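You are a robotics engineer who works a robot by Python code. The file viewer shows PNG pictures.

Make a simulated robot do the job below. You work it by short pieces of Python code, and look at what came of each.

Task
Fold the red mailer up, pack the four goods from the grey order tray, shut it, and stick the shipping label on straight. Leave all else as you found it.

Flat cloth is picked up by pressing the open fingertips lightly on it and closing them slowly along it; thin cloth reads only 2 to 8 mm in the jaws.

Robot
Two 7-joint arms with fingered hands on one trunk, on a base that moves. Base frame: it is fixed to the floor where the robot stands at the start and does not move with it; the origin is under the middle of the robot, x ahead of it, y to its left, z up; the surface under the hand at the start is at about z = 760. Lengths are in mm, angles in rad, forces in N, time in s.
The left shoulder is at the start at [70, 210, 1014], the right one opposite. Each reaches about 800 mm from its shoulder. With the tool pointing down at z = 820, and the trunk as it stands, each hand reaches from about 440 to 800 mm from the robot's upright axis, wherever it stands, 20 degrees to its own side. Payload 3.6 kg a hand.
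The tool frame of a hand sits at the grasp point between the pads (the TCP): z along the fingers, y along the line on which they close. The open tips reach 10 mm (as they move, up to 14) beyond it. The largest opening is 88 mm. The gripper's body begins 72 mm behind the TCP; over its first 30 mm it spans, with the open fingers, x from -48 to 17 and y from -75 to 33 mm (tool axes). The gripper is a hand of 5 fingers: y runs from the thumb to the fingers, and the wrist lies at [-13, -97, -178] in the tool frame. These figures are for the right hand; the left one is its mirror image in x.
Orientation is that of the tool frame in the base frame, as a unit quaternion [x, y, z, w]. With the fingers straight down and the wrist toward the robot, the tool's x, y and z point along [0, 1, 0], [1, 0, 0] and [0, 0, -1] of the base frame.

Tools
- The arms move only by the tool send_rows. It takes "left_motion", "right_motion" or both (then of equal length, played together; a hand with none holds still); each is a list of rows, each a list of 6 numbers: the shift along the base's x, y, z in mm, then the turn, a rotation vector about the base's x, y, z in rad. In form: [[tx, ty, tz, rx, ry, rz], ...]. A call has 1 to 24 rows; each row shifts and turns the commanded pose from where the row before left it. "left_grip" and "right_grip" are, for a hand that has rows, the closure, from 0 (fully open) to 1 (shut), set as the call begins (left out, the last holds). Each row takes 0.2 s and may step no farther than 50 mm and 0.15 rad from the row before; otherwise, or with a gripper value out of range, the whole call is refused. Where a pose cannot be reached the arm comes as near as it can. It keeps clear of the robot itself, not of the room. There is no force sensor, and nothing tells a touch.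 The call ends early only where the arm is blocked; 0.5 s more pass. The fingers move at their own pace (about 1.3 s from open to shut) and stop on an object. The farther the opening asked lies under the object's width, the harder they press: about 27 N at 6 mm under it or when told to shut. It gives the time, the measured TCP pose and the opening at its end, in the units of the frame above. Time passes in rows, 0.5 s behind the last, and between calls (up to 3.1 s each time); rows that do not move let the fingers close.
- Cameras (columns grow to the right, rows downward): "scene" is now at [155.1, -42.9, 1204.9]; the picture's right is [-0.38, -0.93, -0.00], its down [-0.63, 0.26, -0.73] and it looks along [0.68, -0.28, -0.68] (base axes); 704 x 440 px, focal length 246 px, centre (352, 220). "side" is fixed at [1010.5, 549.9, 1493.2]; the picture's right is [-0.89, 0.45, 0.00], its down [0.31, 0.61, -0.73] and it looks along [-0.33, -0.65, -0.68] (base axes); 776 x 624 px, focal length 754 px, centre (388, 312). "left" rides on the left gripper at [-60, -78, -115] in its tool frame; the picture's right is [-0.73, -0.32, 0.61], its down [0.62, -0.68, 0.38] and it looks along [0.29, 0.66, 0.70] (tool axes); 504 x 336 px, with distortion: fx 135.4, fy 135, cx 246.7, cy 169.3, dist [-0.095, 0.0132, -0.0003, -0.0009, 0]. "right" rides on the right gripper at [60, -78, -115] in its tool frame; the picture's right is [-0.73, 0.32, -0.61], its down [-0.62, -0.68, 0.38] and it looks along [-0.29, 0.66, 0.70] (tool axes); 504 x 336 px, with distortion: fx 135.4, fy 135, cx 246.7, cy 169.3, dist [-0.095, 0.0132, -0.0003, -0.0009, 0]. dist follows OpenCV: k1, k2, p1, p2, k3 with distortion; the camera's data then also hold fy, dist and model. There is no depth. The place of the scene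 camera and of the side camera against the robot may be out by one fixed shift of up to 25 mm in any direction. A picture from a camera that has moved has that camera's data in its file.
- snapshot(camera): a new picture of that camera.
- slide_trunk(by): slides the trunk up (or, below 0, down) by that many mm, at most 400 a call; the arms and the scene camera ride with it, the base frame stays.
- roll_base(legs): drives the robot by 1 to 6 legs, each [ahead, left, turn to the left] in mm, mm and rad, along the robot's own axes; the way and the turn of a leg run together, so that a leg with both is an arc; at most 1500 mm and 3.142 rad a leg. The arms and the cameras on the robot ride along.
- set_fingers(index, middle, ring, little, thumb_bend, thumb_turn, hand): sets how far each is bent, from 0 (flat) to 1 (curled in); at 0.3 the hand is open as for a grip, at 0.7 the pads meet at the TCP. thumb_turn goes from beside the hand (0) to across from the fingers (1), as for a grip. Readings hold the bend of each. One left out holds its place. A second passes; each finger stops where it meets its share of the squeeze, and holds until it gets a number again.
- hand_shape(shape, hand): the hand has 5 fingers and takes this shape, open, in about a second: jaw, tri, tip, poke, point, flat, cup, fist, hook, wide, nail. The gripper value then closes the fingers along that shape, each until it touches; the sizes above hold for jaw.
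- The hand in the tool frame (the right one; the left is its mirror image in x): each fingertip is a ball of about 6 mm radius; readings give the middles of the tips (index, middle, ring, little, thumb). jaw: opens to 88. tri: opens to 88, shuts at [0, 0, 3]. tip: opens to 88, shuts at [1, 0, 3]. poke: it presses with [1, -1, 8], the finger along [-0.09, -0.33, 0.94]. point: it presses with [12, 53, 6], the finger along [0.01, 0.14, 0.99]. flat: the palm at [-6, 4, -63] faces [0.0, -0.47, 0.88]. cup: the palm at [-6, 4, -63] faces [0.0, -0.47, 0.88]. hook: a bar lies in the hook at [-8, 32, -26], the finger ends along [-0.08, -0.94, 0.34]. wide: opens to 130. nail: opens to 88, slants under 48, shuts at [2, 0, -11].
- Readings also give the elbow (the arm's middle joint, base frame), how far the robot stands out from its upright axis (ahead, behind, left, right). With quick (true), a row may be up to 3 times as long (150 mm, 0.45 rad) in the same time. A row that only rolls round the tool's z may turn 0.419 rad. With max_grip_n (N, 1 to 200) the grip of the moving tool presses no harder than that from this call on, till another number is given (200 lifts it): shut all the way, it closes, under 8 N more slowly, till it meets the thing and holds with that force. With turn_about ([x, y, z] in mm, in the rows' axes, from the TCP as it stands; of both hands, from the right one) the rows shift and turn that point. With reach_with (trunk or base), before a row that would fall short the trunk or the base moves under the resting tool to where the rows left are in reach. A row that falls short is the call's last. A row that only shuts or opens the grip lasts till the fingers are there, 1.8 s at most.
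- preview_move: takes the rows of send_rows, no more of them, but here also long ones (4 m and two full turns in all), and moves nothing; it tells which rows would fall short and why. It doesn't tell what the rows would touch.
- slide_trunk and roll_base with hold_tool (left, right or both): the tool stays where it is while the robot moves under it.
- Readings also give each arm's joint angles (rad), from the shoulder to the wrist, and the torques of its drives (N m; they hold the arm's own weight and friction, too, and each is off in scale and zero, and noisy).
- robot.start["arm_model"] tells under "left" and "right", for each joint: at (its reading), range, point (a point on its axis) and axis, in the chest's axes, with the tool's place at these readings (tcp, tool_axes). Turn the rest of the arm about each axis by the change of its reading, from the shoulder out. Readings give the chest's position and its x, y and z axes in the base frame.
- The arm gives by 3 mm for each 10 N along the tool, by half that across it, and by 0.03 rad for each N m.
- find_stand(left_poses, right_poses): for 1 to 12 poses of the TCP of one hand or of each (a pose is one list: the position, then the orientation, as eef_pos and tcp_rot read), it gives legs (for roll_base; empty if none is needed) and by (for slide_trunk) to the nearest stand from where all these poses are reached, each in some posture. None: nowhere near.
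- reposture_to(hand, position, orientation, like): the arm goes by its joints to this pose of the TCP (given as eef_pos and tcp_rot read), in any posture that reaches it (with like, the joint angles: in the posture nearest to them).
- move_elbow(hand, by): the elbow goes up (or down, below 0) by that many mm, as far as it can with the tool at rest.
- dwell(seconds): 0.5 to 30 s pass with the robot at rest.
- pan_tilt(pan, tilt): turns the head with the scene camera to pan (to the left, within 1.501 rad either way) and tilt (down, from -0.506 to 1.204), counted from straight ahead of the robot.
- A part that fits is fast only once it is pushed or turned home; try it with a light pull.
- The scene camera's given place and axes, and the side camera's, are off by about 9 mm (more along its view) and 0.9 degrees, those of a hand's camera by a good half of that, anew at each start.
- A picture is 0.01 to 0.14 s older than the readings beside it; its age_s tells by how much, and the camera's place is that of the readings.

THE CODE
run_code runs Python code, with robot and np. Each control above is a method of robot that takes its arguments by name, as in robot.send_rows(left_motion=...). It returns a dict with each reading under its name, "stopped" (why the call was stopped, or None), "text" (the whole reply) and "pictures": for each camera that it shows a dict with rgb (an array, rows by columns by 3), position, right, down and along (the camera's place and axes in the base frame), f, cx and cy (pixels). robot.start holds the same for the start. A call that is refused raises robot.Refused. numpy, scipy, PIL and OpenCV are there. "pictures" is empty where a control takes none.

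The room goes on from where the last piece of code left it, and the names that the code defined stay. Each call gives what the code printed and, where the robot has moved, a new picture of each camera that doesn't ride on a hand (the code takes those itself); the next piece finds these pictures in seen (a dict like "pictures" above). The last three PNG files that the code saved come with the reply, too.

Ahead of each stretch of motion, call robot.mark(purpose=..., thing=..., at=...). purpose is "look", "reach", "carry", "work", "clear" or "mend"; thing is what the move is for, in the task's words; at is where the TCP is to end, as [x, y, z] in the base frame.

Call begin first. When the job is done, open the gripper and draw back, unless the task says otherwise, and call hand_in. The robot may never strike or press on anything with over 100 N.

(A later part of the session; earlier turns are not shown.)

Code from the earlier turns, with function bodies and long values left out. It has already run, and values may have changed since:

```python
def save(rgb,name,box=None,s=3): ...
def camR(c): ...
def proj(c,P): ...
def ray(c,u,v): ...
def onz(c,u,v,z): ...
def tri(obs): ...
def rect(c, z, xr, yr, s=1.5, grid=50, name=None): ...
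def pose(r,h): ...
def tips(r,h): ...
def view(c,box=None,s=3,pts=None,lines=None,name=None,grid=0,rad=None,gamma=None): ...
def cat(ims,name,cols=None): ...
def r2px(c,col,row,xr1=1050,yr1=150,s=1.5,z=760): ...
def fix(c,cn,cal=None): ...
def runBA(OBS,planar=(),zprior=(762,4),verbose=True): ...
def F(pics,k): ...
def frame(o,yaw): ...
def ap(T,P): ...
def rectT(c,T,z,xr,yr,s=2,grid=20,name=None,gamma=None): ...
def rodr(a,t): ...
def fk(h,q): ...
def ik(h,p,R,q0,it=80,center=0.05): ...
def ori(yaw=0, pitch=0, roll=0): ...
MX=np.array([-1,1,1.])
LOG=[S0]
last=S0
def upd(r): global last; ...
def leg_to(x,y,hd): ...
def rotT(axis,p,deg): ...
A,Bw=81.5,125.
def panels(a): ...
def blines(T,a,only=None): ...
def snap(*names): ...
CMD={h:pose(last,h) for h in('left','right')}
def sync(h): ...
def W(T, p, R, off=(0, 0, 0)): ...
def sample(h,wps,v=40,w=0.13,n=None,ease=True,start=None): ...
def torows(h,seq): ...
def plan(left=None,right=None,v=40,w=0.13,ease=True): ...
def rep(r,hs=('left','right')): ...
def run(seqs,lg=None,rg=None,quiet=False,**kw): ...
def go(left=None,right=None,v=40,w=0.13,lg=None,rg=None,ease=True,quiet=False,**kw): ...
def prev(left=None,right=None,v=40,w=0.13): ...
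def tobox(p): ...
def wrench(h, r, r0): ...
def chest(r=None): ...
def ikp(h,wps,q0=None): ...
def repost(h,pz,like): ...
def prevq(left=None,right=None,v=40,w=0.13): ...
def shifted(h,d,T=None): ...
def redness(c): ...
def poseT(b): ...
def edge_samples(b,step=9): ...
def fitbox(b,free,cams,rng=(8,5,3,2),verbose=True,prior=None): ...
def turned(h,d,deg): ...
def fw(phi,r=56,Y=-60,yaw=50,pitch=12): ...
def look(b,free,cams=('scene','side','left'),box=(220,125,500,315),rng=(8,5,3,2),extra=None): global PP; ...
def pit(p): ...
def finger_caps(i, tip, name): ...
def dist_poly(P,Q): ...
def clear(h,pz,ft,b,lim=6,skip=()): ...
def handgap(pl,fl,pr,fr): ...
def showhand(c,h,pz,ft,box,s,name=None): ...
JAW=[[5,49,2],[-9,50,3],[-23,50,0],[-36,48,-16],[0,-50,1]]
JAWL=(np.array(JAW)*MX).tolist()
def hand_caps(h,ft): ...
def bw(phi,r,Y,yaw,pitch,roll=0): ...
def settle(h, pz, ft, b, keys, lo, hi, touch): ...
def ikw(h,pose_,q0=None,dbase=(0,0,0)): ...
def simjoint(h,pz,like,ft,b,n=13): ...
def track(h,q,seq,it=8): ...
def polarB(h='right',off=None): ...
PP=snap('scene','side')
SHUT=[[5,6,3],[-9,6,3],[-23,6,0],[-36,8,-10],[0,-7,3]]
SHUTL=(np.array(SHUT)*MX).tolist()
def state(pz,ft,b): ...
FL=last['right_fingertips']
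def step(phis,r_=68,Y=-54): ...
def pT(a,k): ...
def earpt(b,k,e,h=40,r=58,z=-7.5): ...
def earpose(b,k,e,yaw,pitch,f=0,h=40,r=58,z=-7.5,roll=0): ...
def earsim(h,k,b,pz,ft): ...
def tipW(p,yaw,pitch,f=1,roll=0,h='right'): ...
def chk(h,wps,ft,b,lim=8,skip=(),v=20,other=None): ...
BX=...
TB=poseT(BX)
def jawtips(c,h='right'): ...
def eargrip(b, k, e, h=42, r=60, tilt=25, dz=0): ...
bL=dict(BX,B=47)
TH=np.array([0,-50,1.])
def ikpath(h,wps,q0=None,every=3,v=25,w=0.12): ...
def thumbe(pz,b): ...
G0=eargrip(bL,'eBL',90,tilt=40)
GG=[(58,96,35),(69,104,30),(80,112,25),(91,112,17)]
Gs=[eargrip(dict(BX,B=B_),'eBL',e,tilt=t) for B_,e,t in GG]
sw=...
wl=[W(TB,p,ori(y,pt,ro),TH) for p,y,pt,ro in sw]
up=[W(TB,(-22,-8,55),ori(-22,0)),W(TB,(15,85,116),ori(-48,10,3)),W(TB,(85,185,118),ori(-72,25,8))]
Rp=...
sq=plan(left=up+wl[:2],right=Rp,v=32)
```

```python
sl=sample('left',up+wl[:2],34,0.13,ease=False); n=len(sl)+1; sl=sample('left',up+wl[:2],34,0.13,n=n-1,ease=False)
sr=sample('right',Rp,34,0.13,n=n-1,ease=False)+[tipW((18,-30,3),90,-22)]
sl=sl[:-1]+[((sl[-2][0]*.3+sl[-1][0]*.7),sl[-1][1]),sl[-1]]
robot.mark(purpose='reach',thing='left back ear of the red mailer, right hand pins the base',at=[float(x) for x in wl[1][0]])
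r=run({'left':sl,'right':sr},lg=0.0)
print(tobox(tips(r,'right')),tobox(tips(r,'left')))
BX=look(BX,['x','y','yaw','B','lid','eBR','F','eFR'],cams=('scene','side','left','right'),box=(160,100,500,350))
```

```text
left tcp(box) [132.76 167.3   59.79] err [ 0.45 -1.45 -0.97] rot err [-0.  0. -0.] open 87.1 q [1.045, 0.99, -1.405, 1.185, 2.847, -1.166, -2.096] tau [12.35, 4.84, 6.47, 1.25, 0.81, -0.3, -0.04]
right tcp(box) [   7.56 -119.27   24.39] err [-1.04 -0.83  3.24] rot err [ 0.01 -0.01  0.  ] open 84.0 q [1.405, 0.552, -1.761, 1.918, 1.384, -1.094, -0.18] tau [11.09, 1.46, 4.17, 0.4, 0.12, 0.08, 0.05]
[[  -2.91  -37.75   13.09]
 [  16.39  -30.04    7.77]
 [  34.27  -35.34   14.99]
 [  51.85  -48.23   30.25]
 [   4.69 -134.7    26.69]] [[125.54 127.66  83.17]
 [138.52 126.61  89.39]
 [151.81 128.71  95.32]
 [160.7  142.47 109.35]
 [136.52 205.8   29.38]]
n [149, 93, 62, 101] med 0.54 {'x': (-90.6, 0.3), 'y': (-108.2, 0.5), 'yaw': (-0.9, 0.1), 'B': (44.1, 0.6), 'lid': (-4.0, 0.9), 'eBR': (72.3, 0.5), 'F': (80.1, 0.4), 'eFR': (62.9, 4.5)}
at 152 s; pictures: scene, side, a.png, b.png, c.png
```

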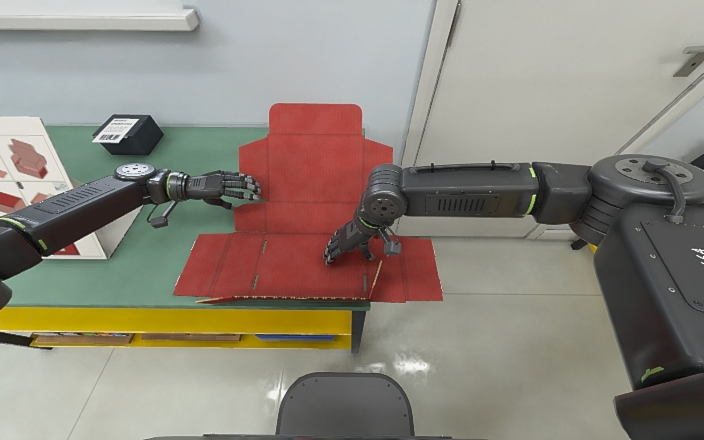

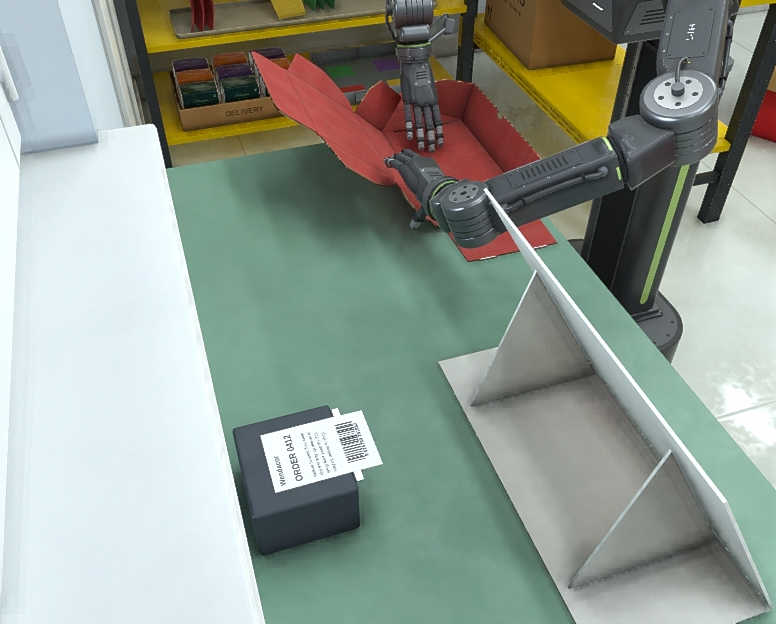

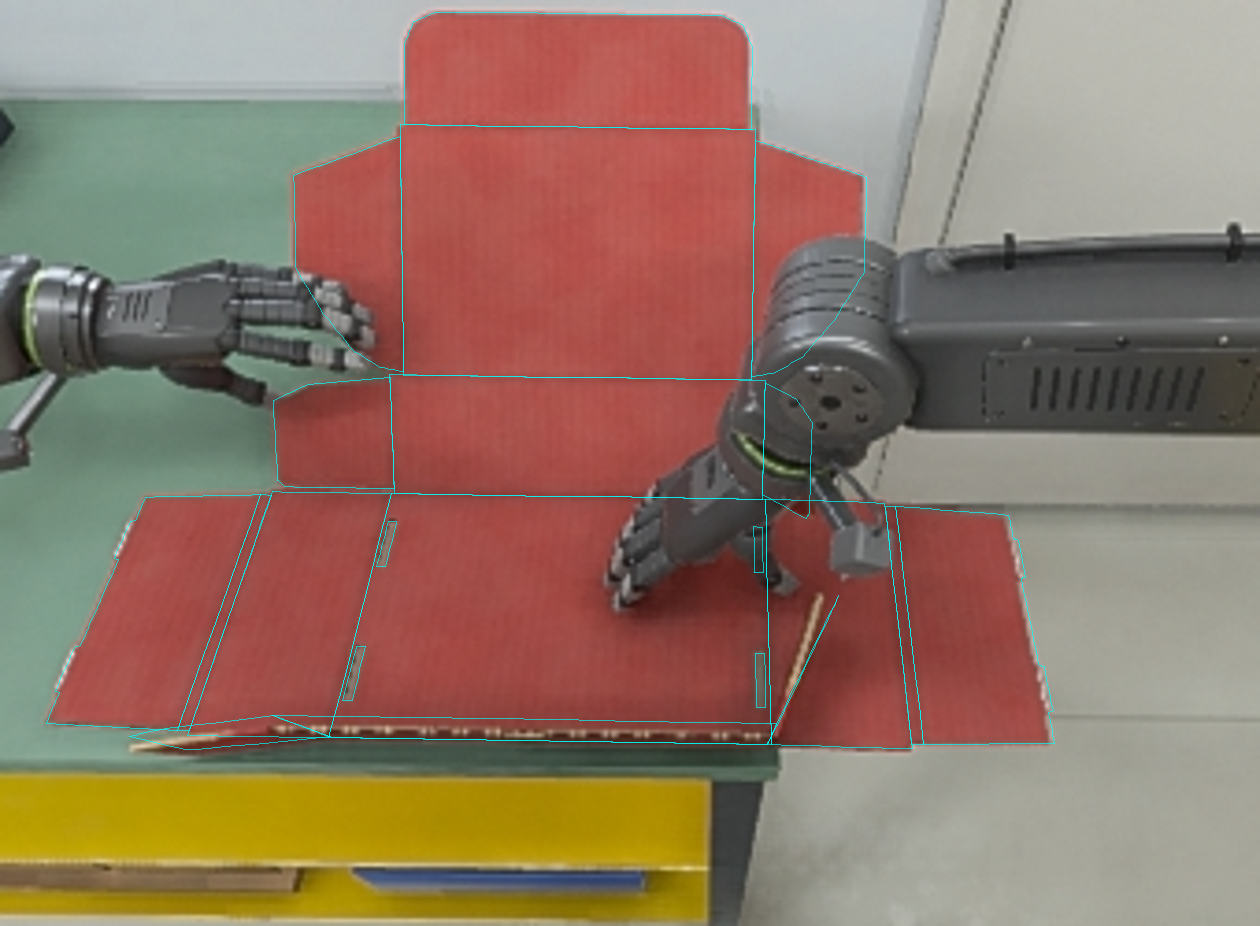

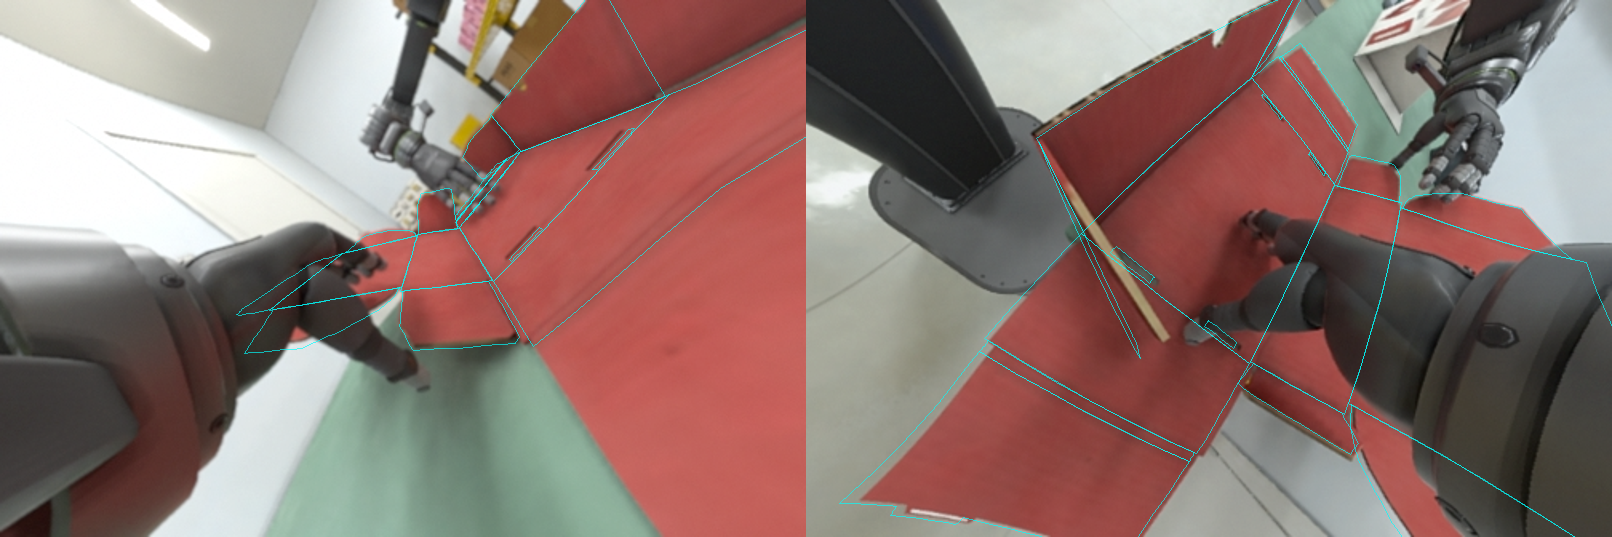

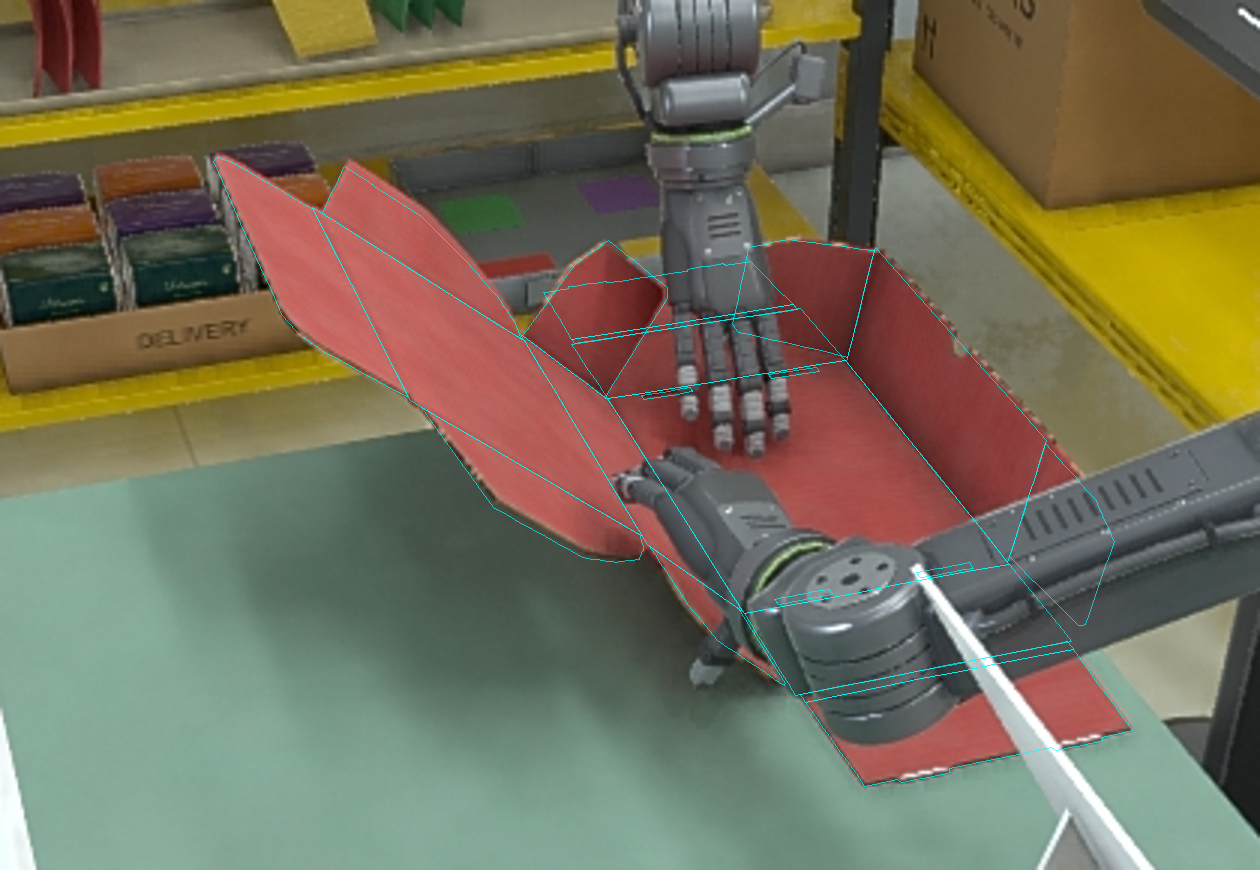

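```python
BX.update(x=-90.0,y=-108.2,yaw=-0.65,F=76,eFR=70,B=45,lid=-6); TB=poseT(BX)
wl=[W(TB,p,ori(y,pt,ro),TH) for p,y,pt,ro in sw]
wl[-1]=W(TB,(70,160,63),ori(-90,7,1),TH)
print(prevq(left=wl[2:],v=18))
robot.mark(purpose='work',thing='left back ear of the red mailer',at=[float(x) for x in wl[-1][0]])
r=go(left=wl[2:],v=18,w=0.11)
BX=look(dict(BX,eBL=65,B=50),['x','y','yaw','B','lid','eBL'],cams=('scene','side','left'),box=(160,100,500,350))
```

```text
8 rows: every row is in reach
left tcp(box) [ 70.2  109.55  69.69] err [ 0.33 -0.95 -0.39] rot err [-0.01  0.    0.  ] open 82.1 q [1.225, 1.047, -1.463, 1.738, 2.061, -0.97, -1.154] tau [11.43, 1.6, 7.26, 1.02, 0.64, 0.09, -0.08]
n [223, 94, 86] med 0.63 {'x': (-106.1, 0.4), 'y': (-144.4, 0.5), 'yaw': (1.9, 0.1), 'B': (49.3, 1.0), 'lid': (-10.2, 1.3), 'eBL': (7.7, 1.9)}
at 155 s; pictures: scene, side, a.png, b.png, c.png
```

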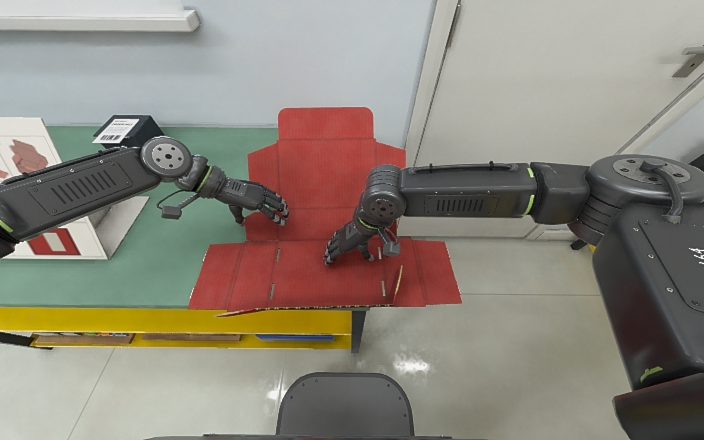

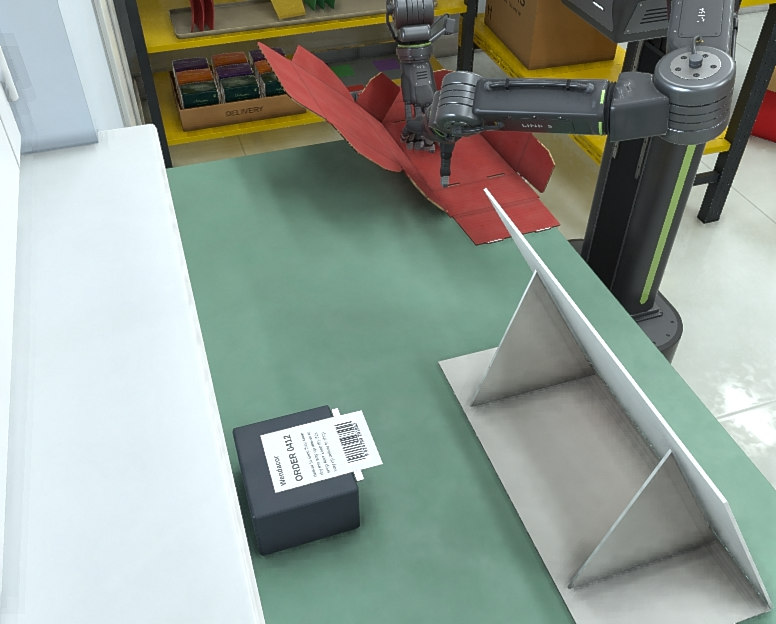

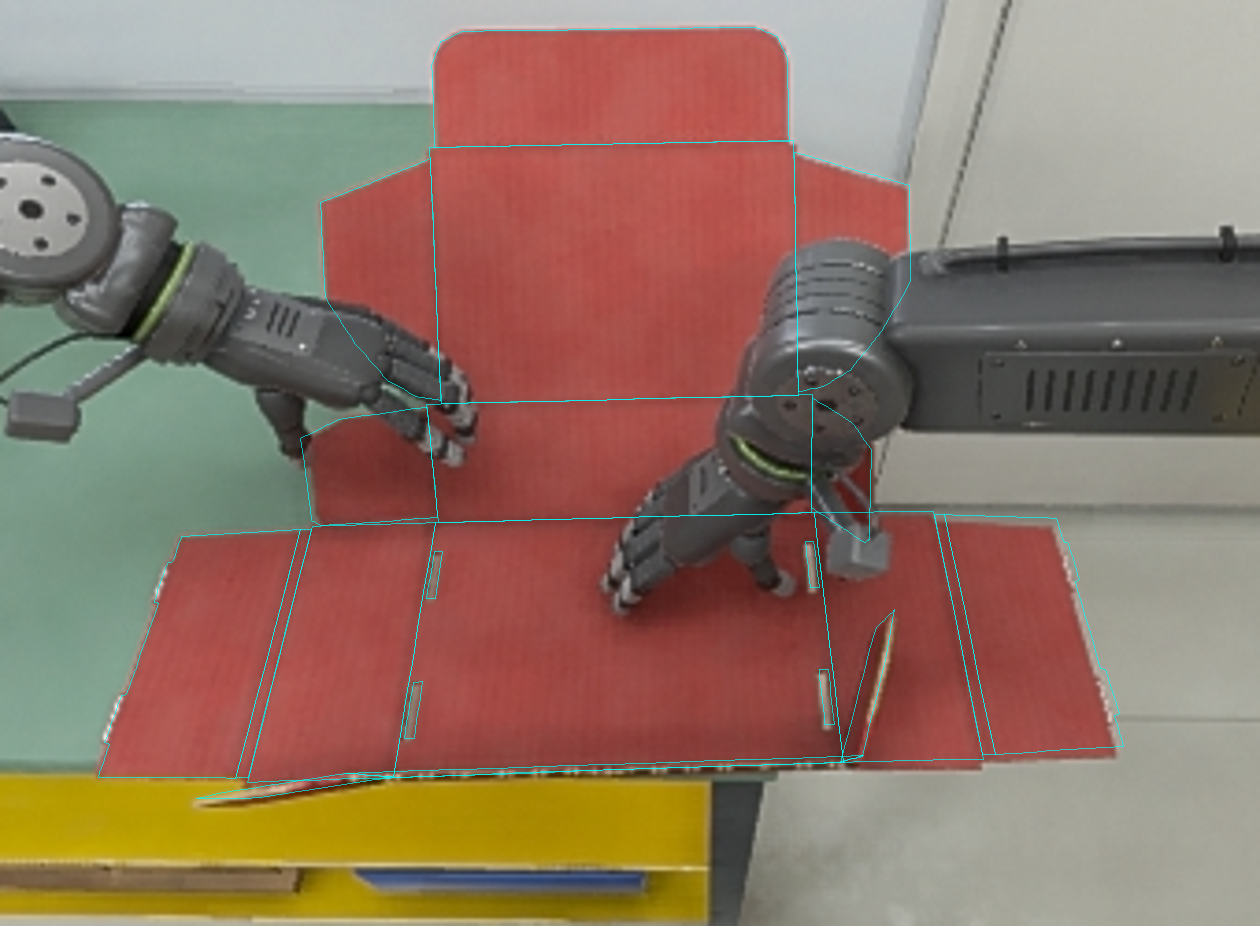

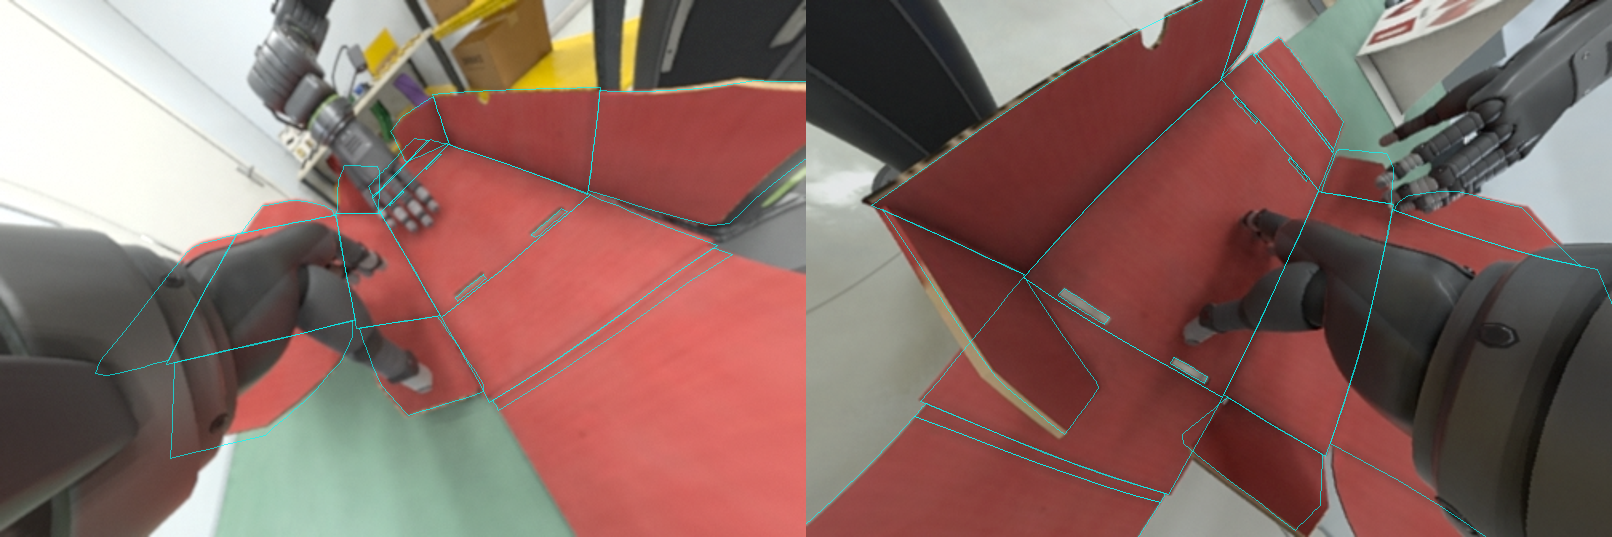

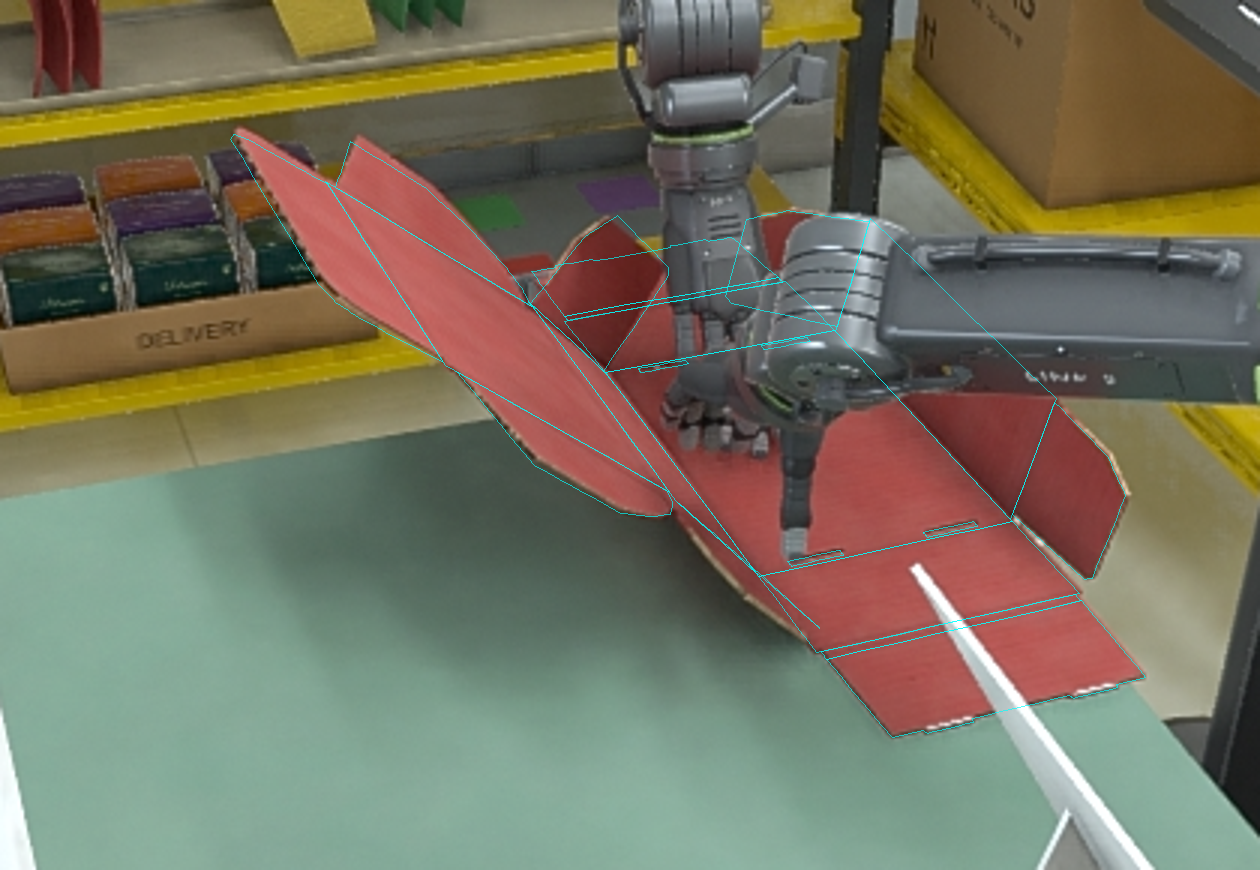

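```python
BX.update(eBL=0,B=46,lid=-6)
BX=fitbox(BX,['x','y','yaw','B','lid','eBL','eBR','F','eFR','eFL','oR','dL','dR','tuck'],[F(PP,k) for k in('scene','side','left','right')],rng=(6,4,3,2))
BX=look(BX,[],box=(160,100,500,350)); TB=poseT(BX); rep(last)
print(tobox(tips(last,'right')))
for r in LOG:
    if r.get('right_shape')=='flat': FLAT=np.array(r['right_fingertips']); break
print(FLAT)
FLATL=FLAT*MX
bL=dict(BX)
EL=[(-16,-87,8,0,56,48,-6),(18,-87,8,0,56,44,-6),(50,-84,4,0,58,42,-3),(80,-78,0,0,62,38,0),(102,-72,-4,0,66,30,0)]
wL=[]
for e,yw,pt,f,r_,h_,ro in EL:
    pz=earpose(bL,'eBL',e,yw,pt,f,r=r_,h=h_,roll=ro); wL.append(pz)
    s=earsim('left','eBL',bL,pz,FLATL)
    print(e,'->',s,np.round(tobox(pz[0])),clear('left',pz,FLATL,dict(bL,eBL=s[0]),lim=15,skip=('eBL',)),handgap(pz,FLATL,CMD['right'],FL))
print(clear('left',CMD['left'],FLATL,BX,lim=20),handgap(CMD['left'],FLATL,CMD['right'],FL))
appr=[tipW((108,190,88),-88,8,0,h='left'),tipW((130,226,56),-87,8,0,-4,h='left'),tipW((134,214,24),-87,8,0,-6,h='left')]
chk('left',appr+wL[:1],FLATL,BX,lim=12)
ikpath('left',appr+wL,every=2)
```

```text
n [221, 95, 89, 94] med 0.52 {'x': (-106.6, 0.3), 'y': (-144.4, 0.5), 'yaw': (1.7, 0.1), 'B': (48.8, 1.0), 'lid': (-9.7, 1.6), 'eBL': (-0.6, 1.2), 'eBR': (72.5, 0.5), 'F': (77.2, 0.3), 'eFR': (70.6, 1.1), 'eFL': (-7.0, 0.7), 'oR': (-6.0, 0.4), 'dL': (0.9, 0.9), 'dR': (10.7, 1.4), 'tuck': (-0.8, 1.6)}
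left tcp(box) [ 92.25 142.23  69.69] err [ 0.29 -0.96 -0.39] rot err [-0.01  0.    0.  ] open 82.1 q [1.225, 1.047, -1.463, 1.738, 2.061, -0.97, -1.154] tau [11.43, 1.6, 7.26, 1.02, 0.64, 0.09, -0.08]
right tcp(box) [ 21.29 -81.79  23.99] err [-0.41  1.21  2.84] rot err [ 0.01 -0.    0.  ] open 84.0 q [1.403, 0.545, -1.763, 1.913, 1.382, -1.094, -0.178] tau [10.28, 3.12, 4.04, -0.1, -0.22, -0.23, 0.09]
[[ 14.17   0.07  12.54]
 [ 33.13   6.48   7.23]
 [ 51.43   0.94  14.3 ]
 [ 68.52 -12.64  29.52]
 [ 17.79 -97.08  26.34]]
[[  9.3  77.6 -17.2]
 [ -9.4  86.9 -13.9]
 [-27.   80.5 -18.1]
 [-45.3  59.7 -25.1]
 [ 40.7  42.1 -36.9]]
-16 -> (np.float64(-3.0), np.str_('index'), 61, 85, -6) [133. 252. -13.] bench:middle 6 index-ring 181
18 -> (np.float64(18.0), np.str_('index'), 52, 79, -7) [106. 256.   6.]  middle-ring 175
50 -> (np.float64(46.0), np.str_('index'), 39, 58, -7) [ 80. 246.  30.]  middle-ring 161
80 -> (np.float64(78.0), np.str_('middle'), 46, 42, -7) [ 55. 223.  46.]  middle-ring 139
102 -> (np.float64(107.0), np.str_('middle'), 37, 45, -7) [ 36. 198.  50.]  middle-ring 117
 middle-little 88
[ 96. 162.  68.]  
[ 99. 181.  66.]  
[103. 200.  63.] dL:little 12 
[106. 219.  61.] dL:little 7 
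[110. 238.  59.] dL:little 10 
[114. 257.  56.]  
[119. 274.  49.]  
[126. 287.  37.]  
[133. 301.  25.]  
[135. 298.   8.]  
[137. 291. -10.] bench:middle 9 
[135. 272. -11.] bench:middle 8 
[133. 252. -13.] eBL:index 3 | bench:middle 6 
0 [ 97. 167.  67.] ep  0 mg 0.33 [ 1.05  1.06 -1.23  1.68  2.01 -1.08 -1.18] elb [-140.  434.  266.]
2 [106. 215.  61.] ep  0 mg 0.27 [ 1.02  1.1  -1.19  1.58  2.07 -1.14 -1.31] elb [-152.  442.  268.]
4 [115. 263.  56.] ep  0 mg 0.20 [ 1.01  1.13 -1.19  1.44  2.14 -1.21 -1.43] elb [-158.  447.  271.]
6 [131. 298.  27.] ep  0 mg 0.10 [ 1.05  1.04 -1.27  1.16  2.2  -1.31 -1.57] elb [-136.  430.  263.]
8 [136. 285. -10.] ep  0 mg 0.09 [ 1.    0.93 -1.25  1.02  2.18 -1.32 -1.6 ] elb [-119.  409.  241.]
10 [120. 254.  -3.] ep  0 mg 0.17 [ 0.95  0.98 -1.21  1.23  2.13 -1.24 -1.47] elb [-134.  421.  241.]
12 [ 83. 247.  27.] ep  0 mg 0.30 [ 0.9   1.16 -1.15  1.59  2.03 -1.11 -1.26] elb [-175.  453.  262.]
14 [ 51. 217.  47.] ep  0 mg 0.47 [ 0.87  1.28 -1.14  1.93  1.77 -0.94 -0.85] elb [-200.  469.  280.]
15 [ 36. 198.  50.] ep  0 mg 0.46 [ 0.92  1.28 -1.2   2.06  1.6  -0.92 -0.58] elb [-198.  469.  283.]
at 155 s; pictures: a.png, b.png, c.png
```

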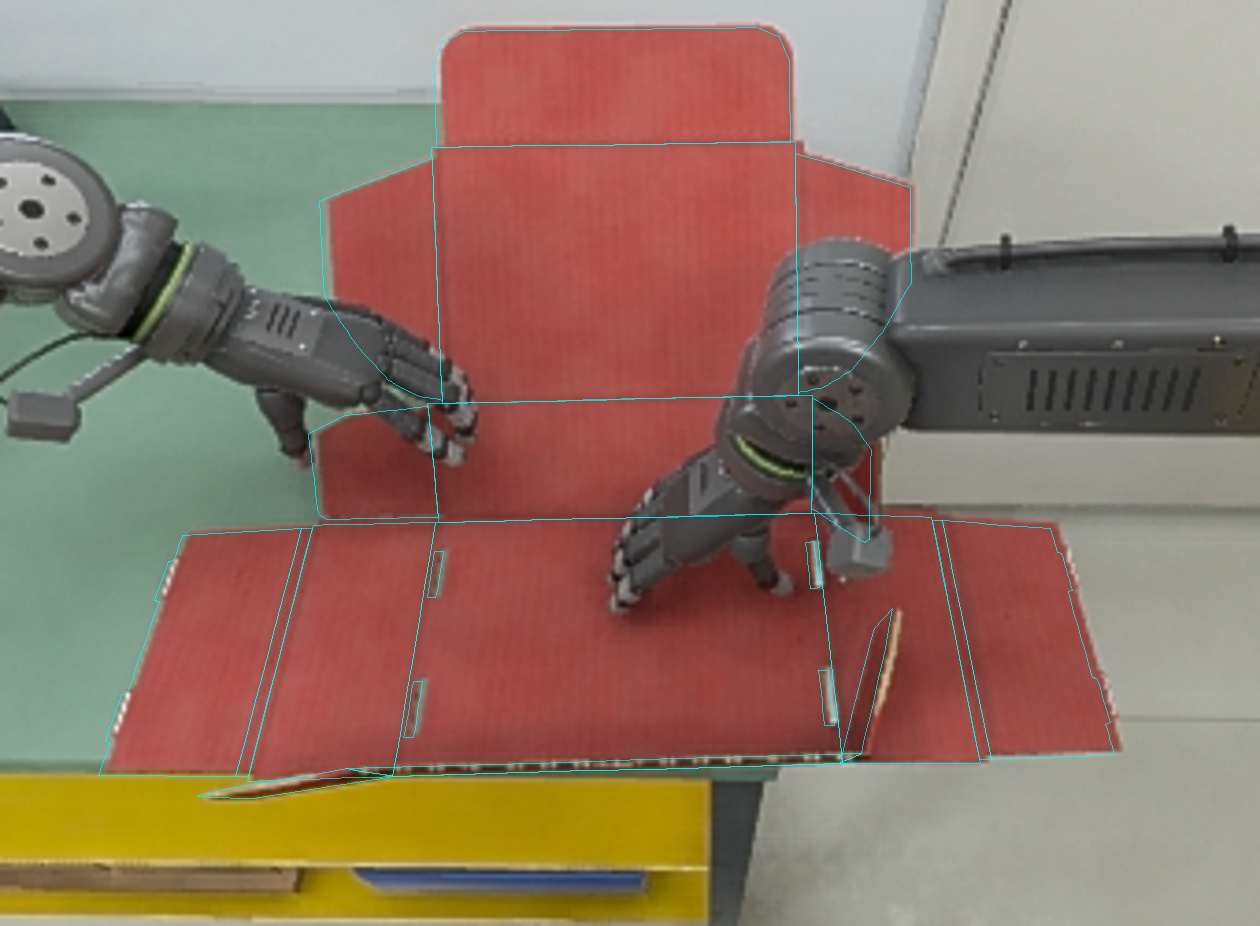

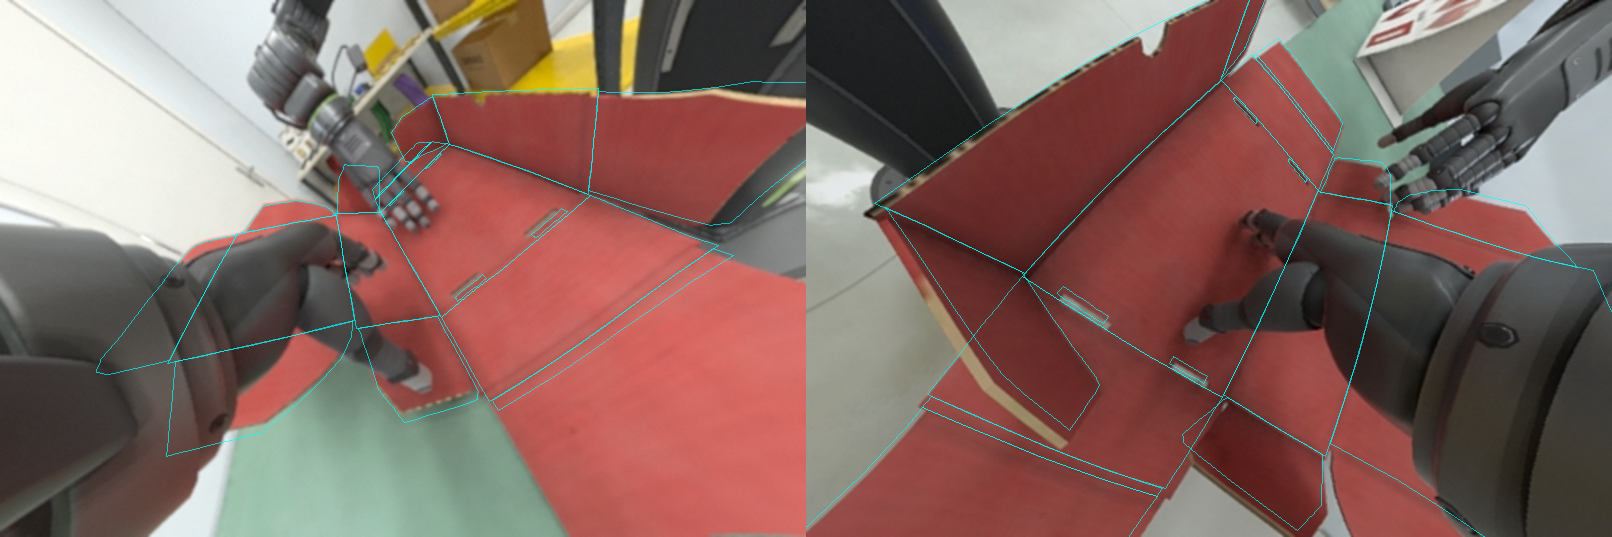

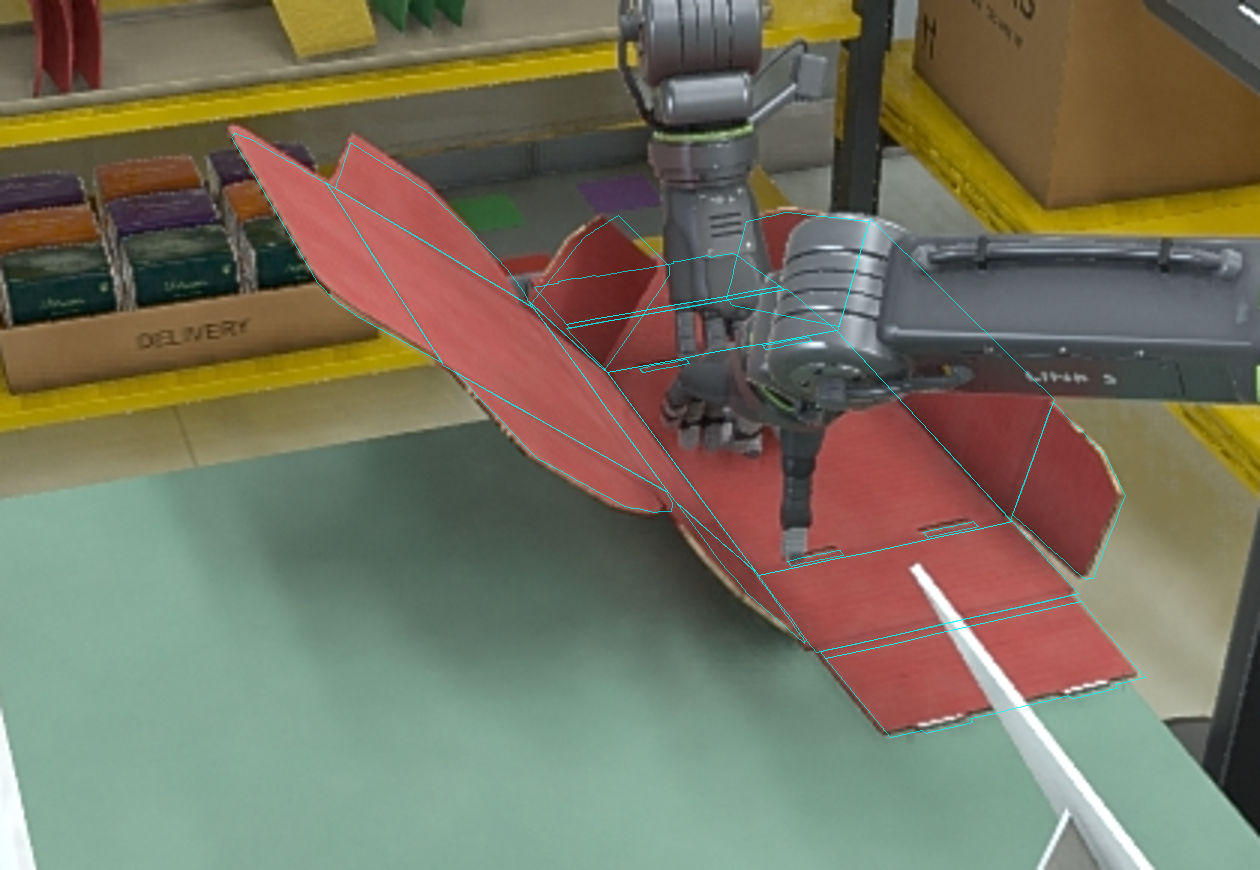

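```python
print(last['clock'],[r['clock'] for r in LOG[-4:]])
old=PP
BX=fitbox(BX,['x','y','yaw','B','lid','eBL','eBR','F','eFR','eFL','oR'],[F(PP,k) for k in('scene','side','left','right')],rng=(6,4,3,2))
BX=look(BX,['x','y','yaw','B','lid','eBL','eBR','F','eFR','eFL','oR'],cams=('scene','side','left','right'),box=(160,100,500,350))
print(np.abs(np.asarray(old['side']['rgb']).astype(int)-np.asarray(PP['side']['rgb']).astype(int)).max())
r=robot.snapshot(camera='side'); print(r['text'][:200])
```

```text
154.5 [143.9, 147.9, 152.2, 154.5]
n [204, 94, 93, 106] med 0.5 {'x': (-103.9, 0.3), 'y': (-148.9, 0.4), 'yaw': (1.7, 0.1), 'B': (47.5, 0.6), 'lid': (-7.9, 0.9), 'eBL': (0.5, 0.8), 'eBR': (73.4, 0.5), 'F': (77.7, 0.3), 'eFR': (72.9, 1.0), 'eFL': (-7.2, 0.7), 'oR': (-6.0, 0.4)}
n [204, 94, 88, 92] med 0.48 {'x': (-103.9, 0.3), 'y': (-148.8, 0.4), 'yaw': (1.7, 0.1), 'B': (47.4, 0.6), 'lid': (-7.8, 0.9), 'eBL': (0.8, 0.7), 'eBR': (73.3, 0.5), 'F': (77.7, 0.3), 'eFR': (72.8, 1.0), 'eFL': (-7.0, 0.6), 'oR': (-6.0, 0.4)}
5
taken
at 155 s; pictures: a.png, b.png, c.png
```

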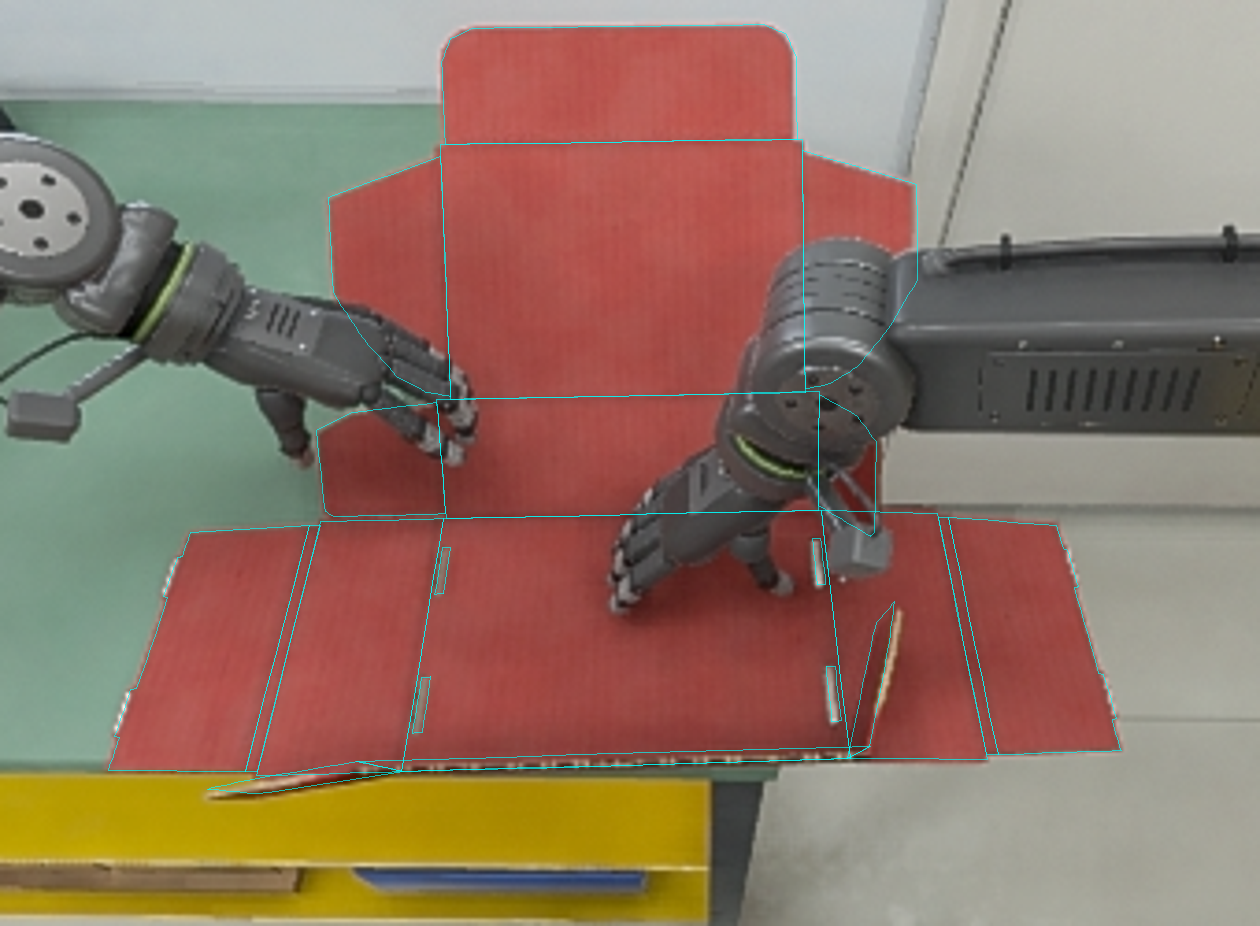

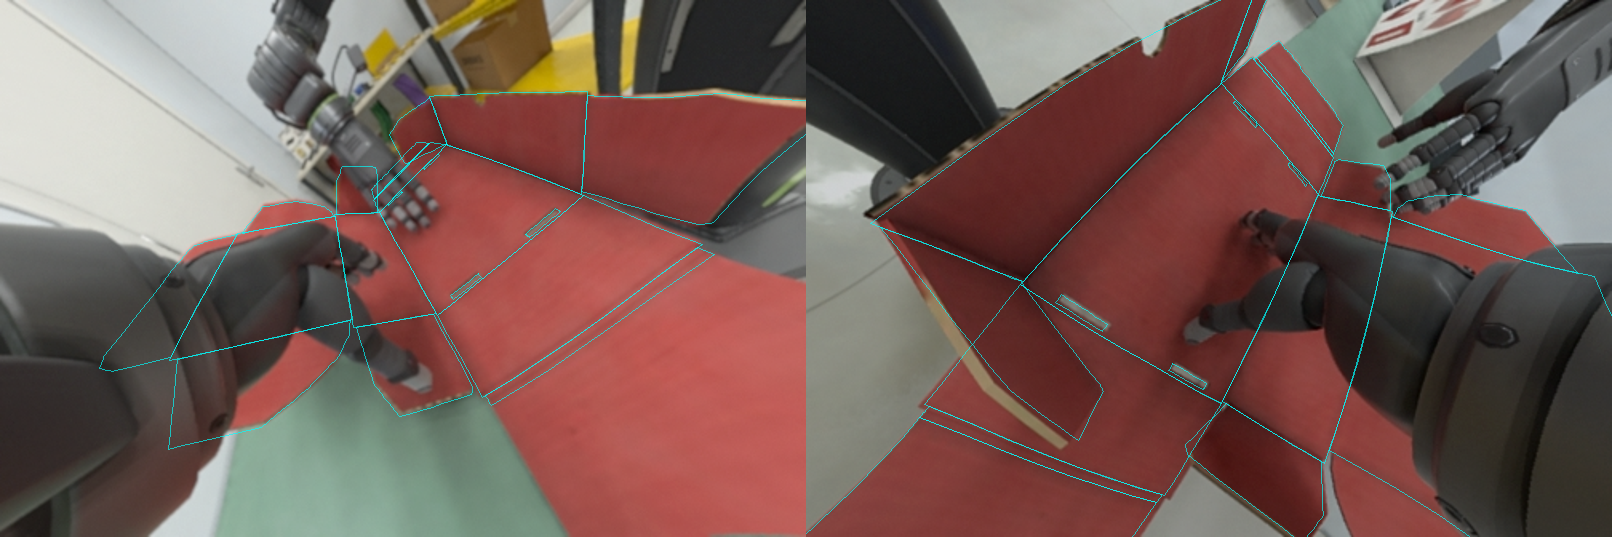

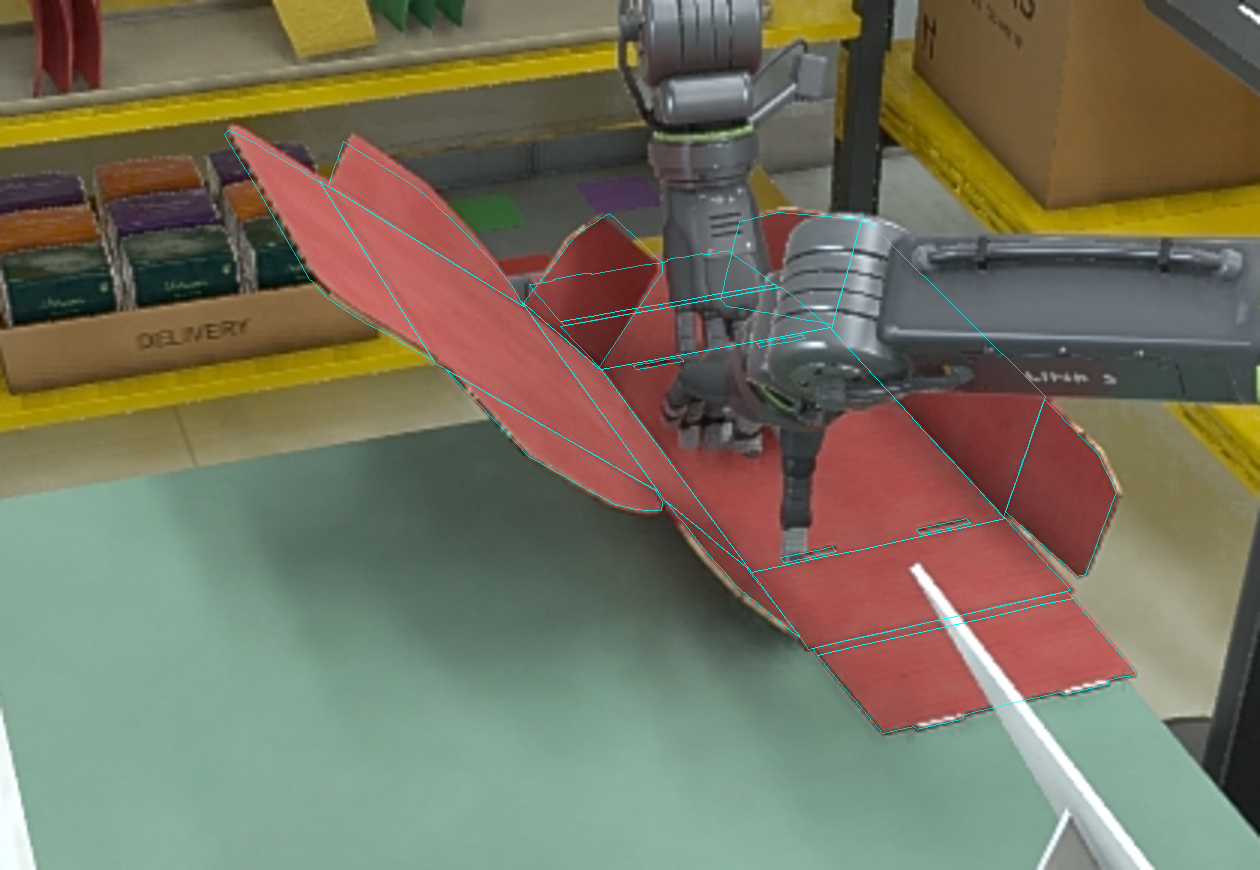

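```python
TB=poseT(BX); bL=dict(BX)
EL=[(-17,-86,10,0,57,51,-3),(18,-86,10,0,57,46,-4),(50,-84,5,0,58,42,-2),(80,-78,0,0,62,38,0),(102,-72,-4,0,66,30,0)]
wL=[earpose(bL,'eBL',e,yw,pt,f,r=r_,h=h_,roll=ro) for e,yw,pt,f,r_,h_,ro in EL]
appr=[tipW((100,190,88),-88,9,0,h='left'),tipW((126,228,58),-86,10,0,-2,h='left'),tipW((134,214,25),-86,10,0,-3,h='left')]
cl=[clear('left',pz,FLATL,BX,lim=7) for pz in sample('left',appr+wL[:1],8,0.1,ease=False)]; print([c for c in cl if c])
s=prevq(left=appr+wL); print(s)
assert 'every row' in s
robot.mark(purpose='mend',thing='left back ear of the red mailer',at=[float(x) for x in wL[0][0]])
r=upd(robot.hand_shape(shape='flat',hand='left')); print(r['left_fingertips'])
r=go(left=appr+wL[:1],v=30); print(r['left_fingertips'],tobox(tips(r,'left')))
BX=look(BX,['x','y','yaw','B','lid','eBL'],cams=('scene','side','left','right'),box=(160,100,500,350))
```

```text
['eBL:index 6']
12 rows: every row is in reach
[[-9.1, 77.0, -15.6], [9.3, 86.4, -13.1], [27.3, 78.5, -17.6], [44.7, 62.2, -29.7], [-40.7, 43.6, -37.9]]
left tcp(box) [137.46 251.19 -16.61] err [ 0.79 -0.61 -1.96] rot err [-0.   -0.01 -0.  ] open 0.0 q [1.061, 0.956, -1.426, 1.159, 2.307, -1.127, -1.613] tau [12.02, 3.99, 6.45, 1.36, 0.72, -0.11, -0.02]
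[[-9.6, 78.4, -18.3], [8.7, 88.9, -15.8], [26.7, 81.9, -19.9], [45.7, 63.0, -29.5], [-34.0, 47.1, -39.9]] [[134.29 176.89  15.68]
 [153.21 167.34  14.21]
 [170.78 176.14  16.15]
 [188.66 197.67  21.35]
 [108.42 209.88  32.55]]
n [234, 103, 143, 97] med 0.44 {'x': (-118.9, 0.2), 'y': (-149.2, 0.2), 'yaw': (2.1, 0.0), 'B': (46.5, 0.5), 'lid': (-6.4, 0.7), 'eBL': (1.2, 0.5)}
at 158 s; pictures: scene, side, a.png, b.png, c.png
```

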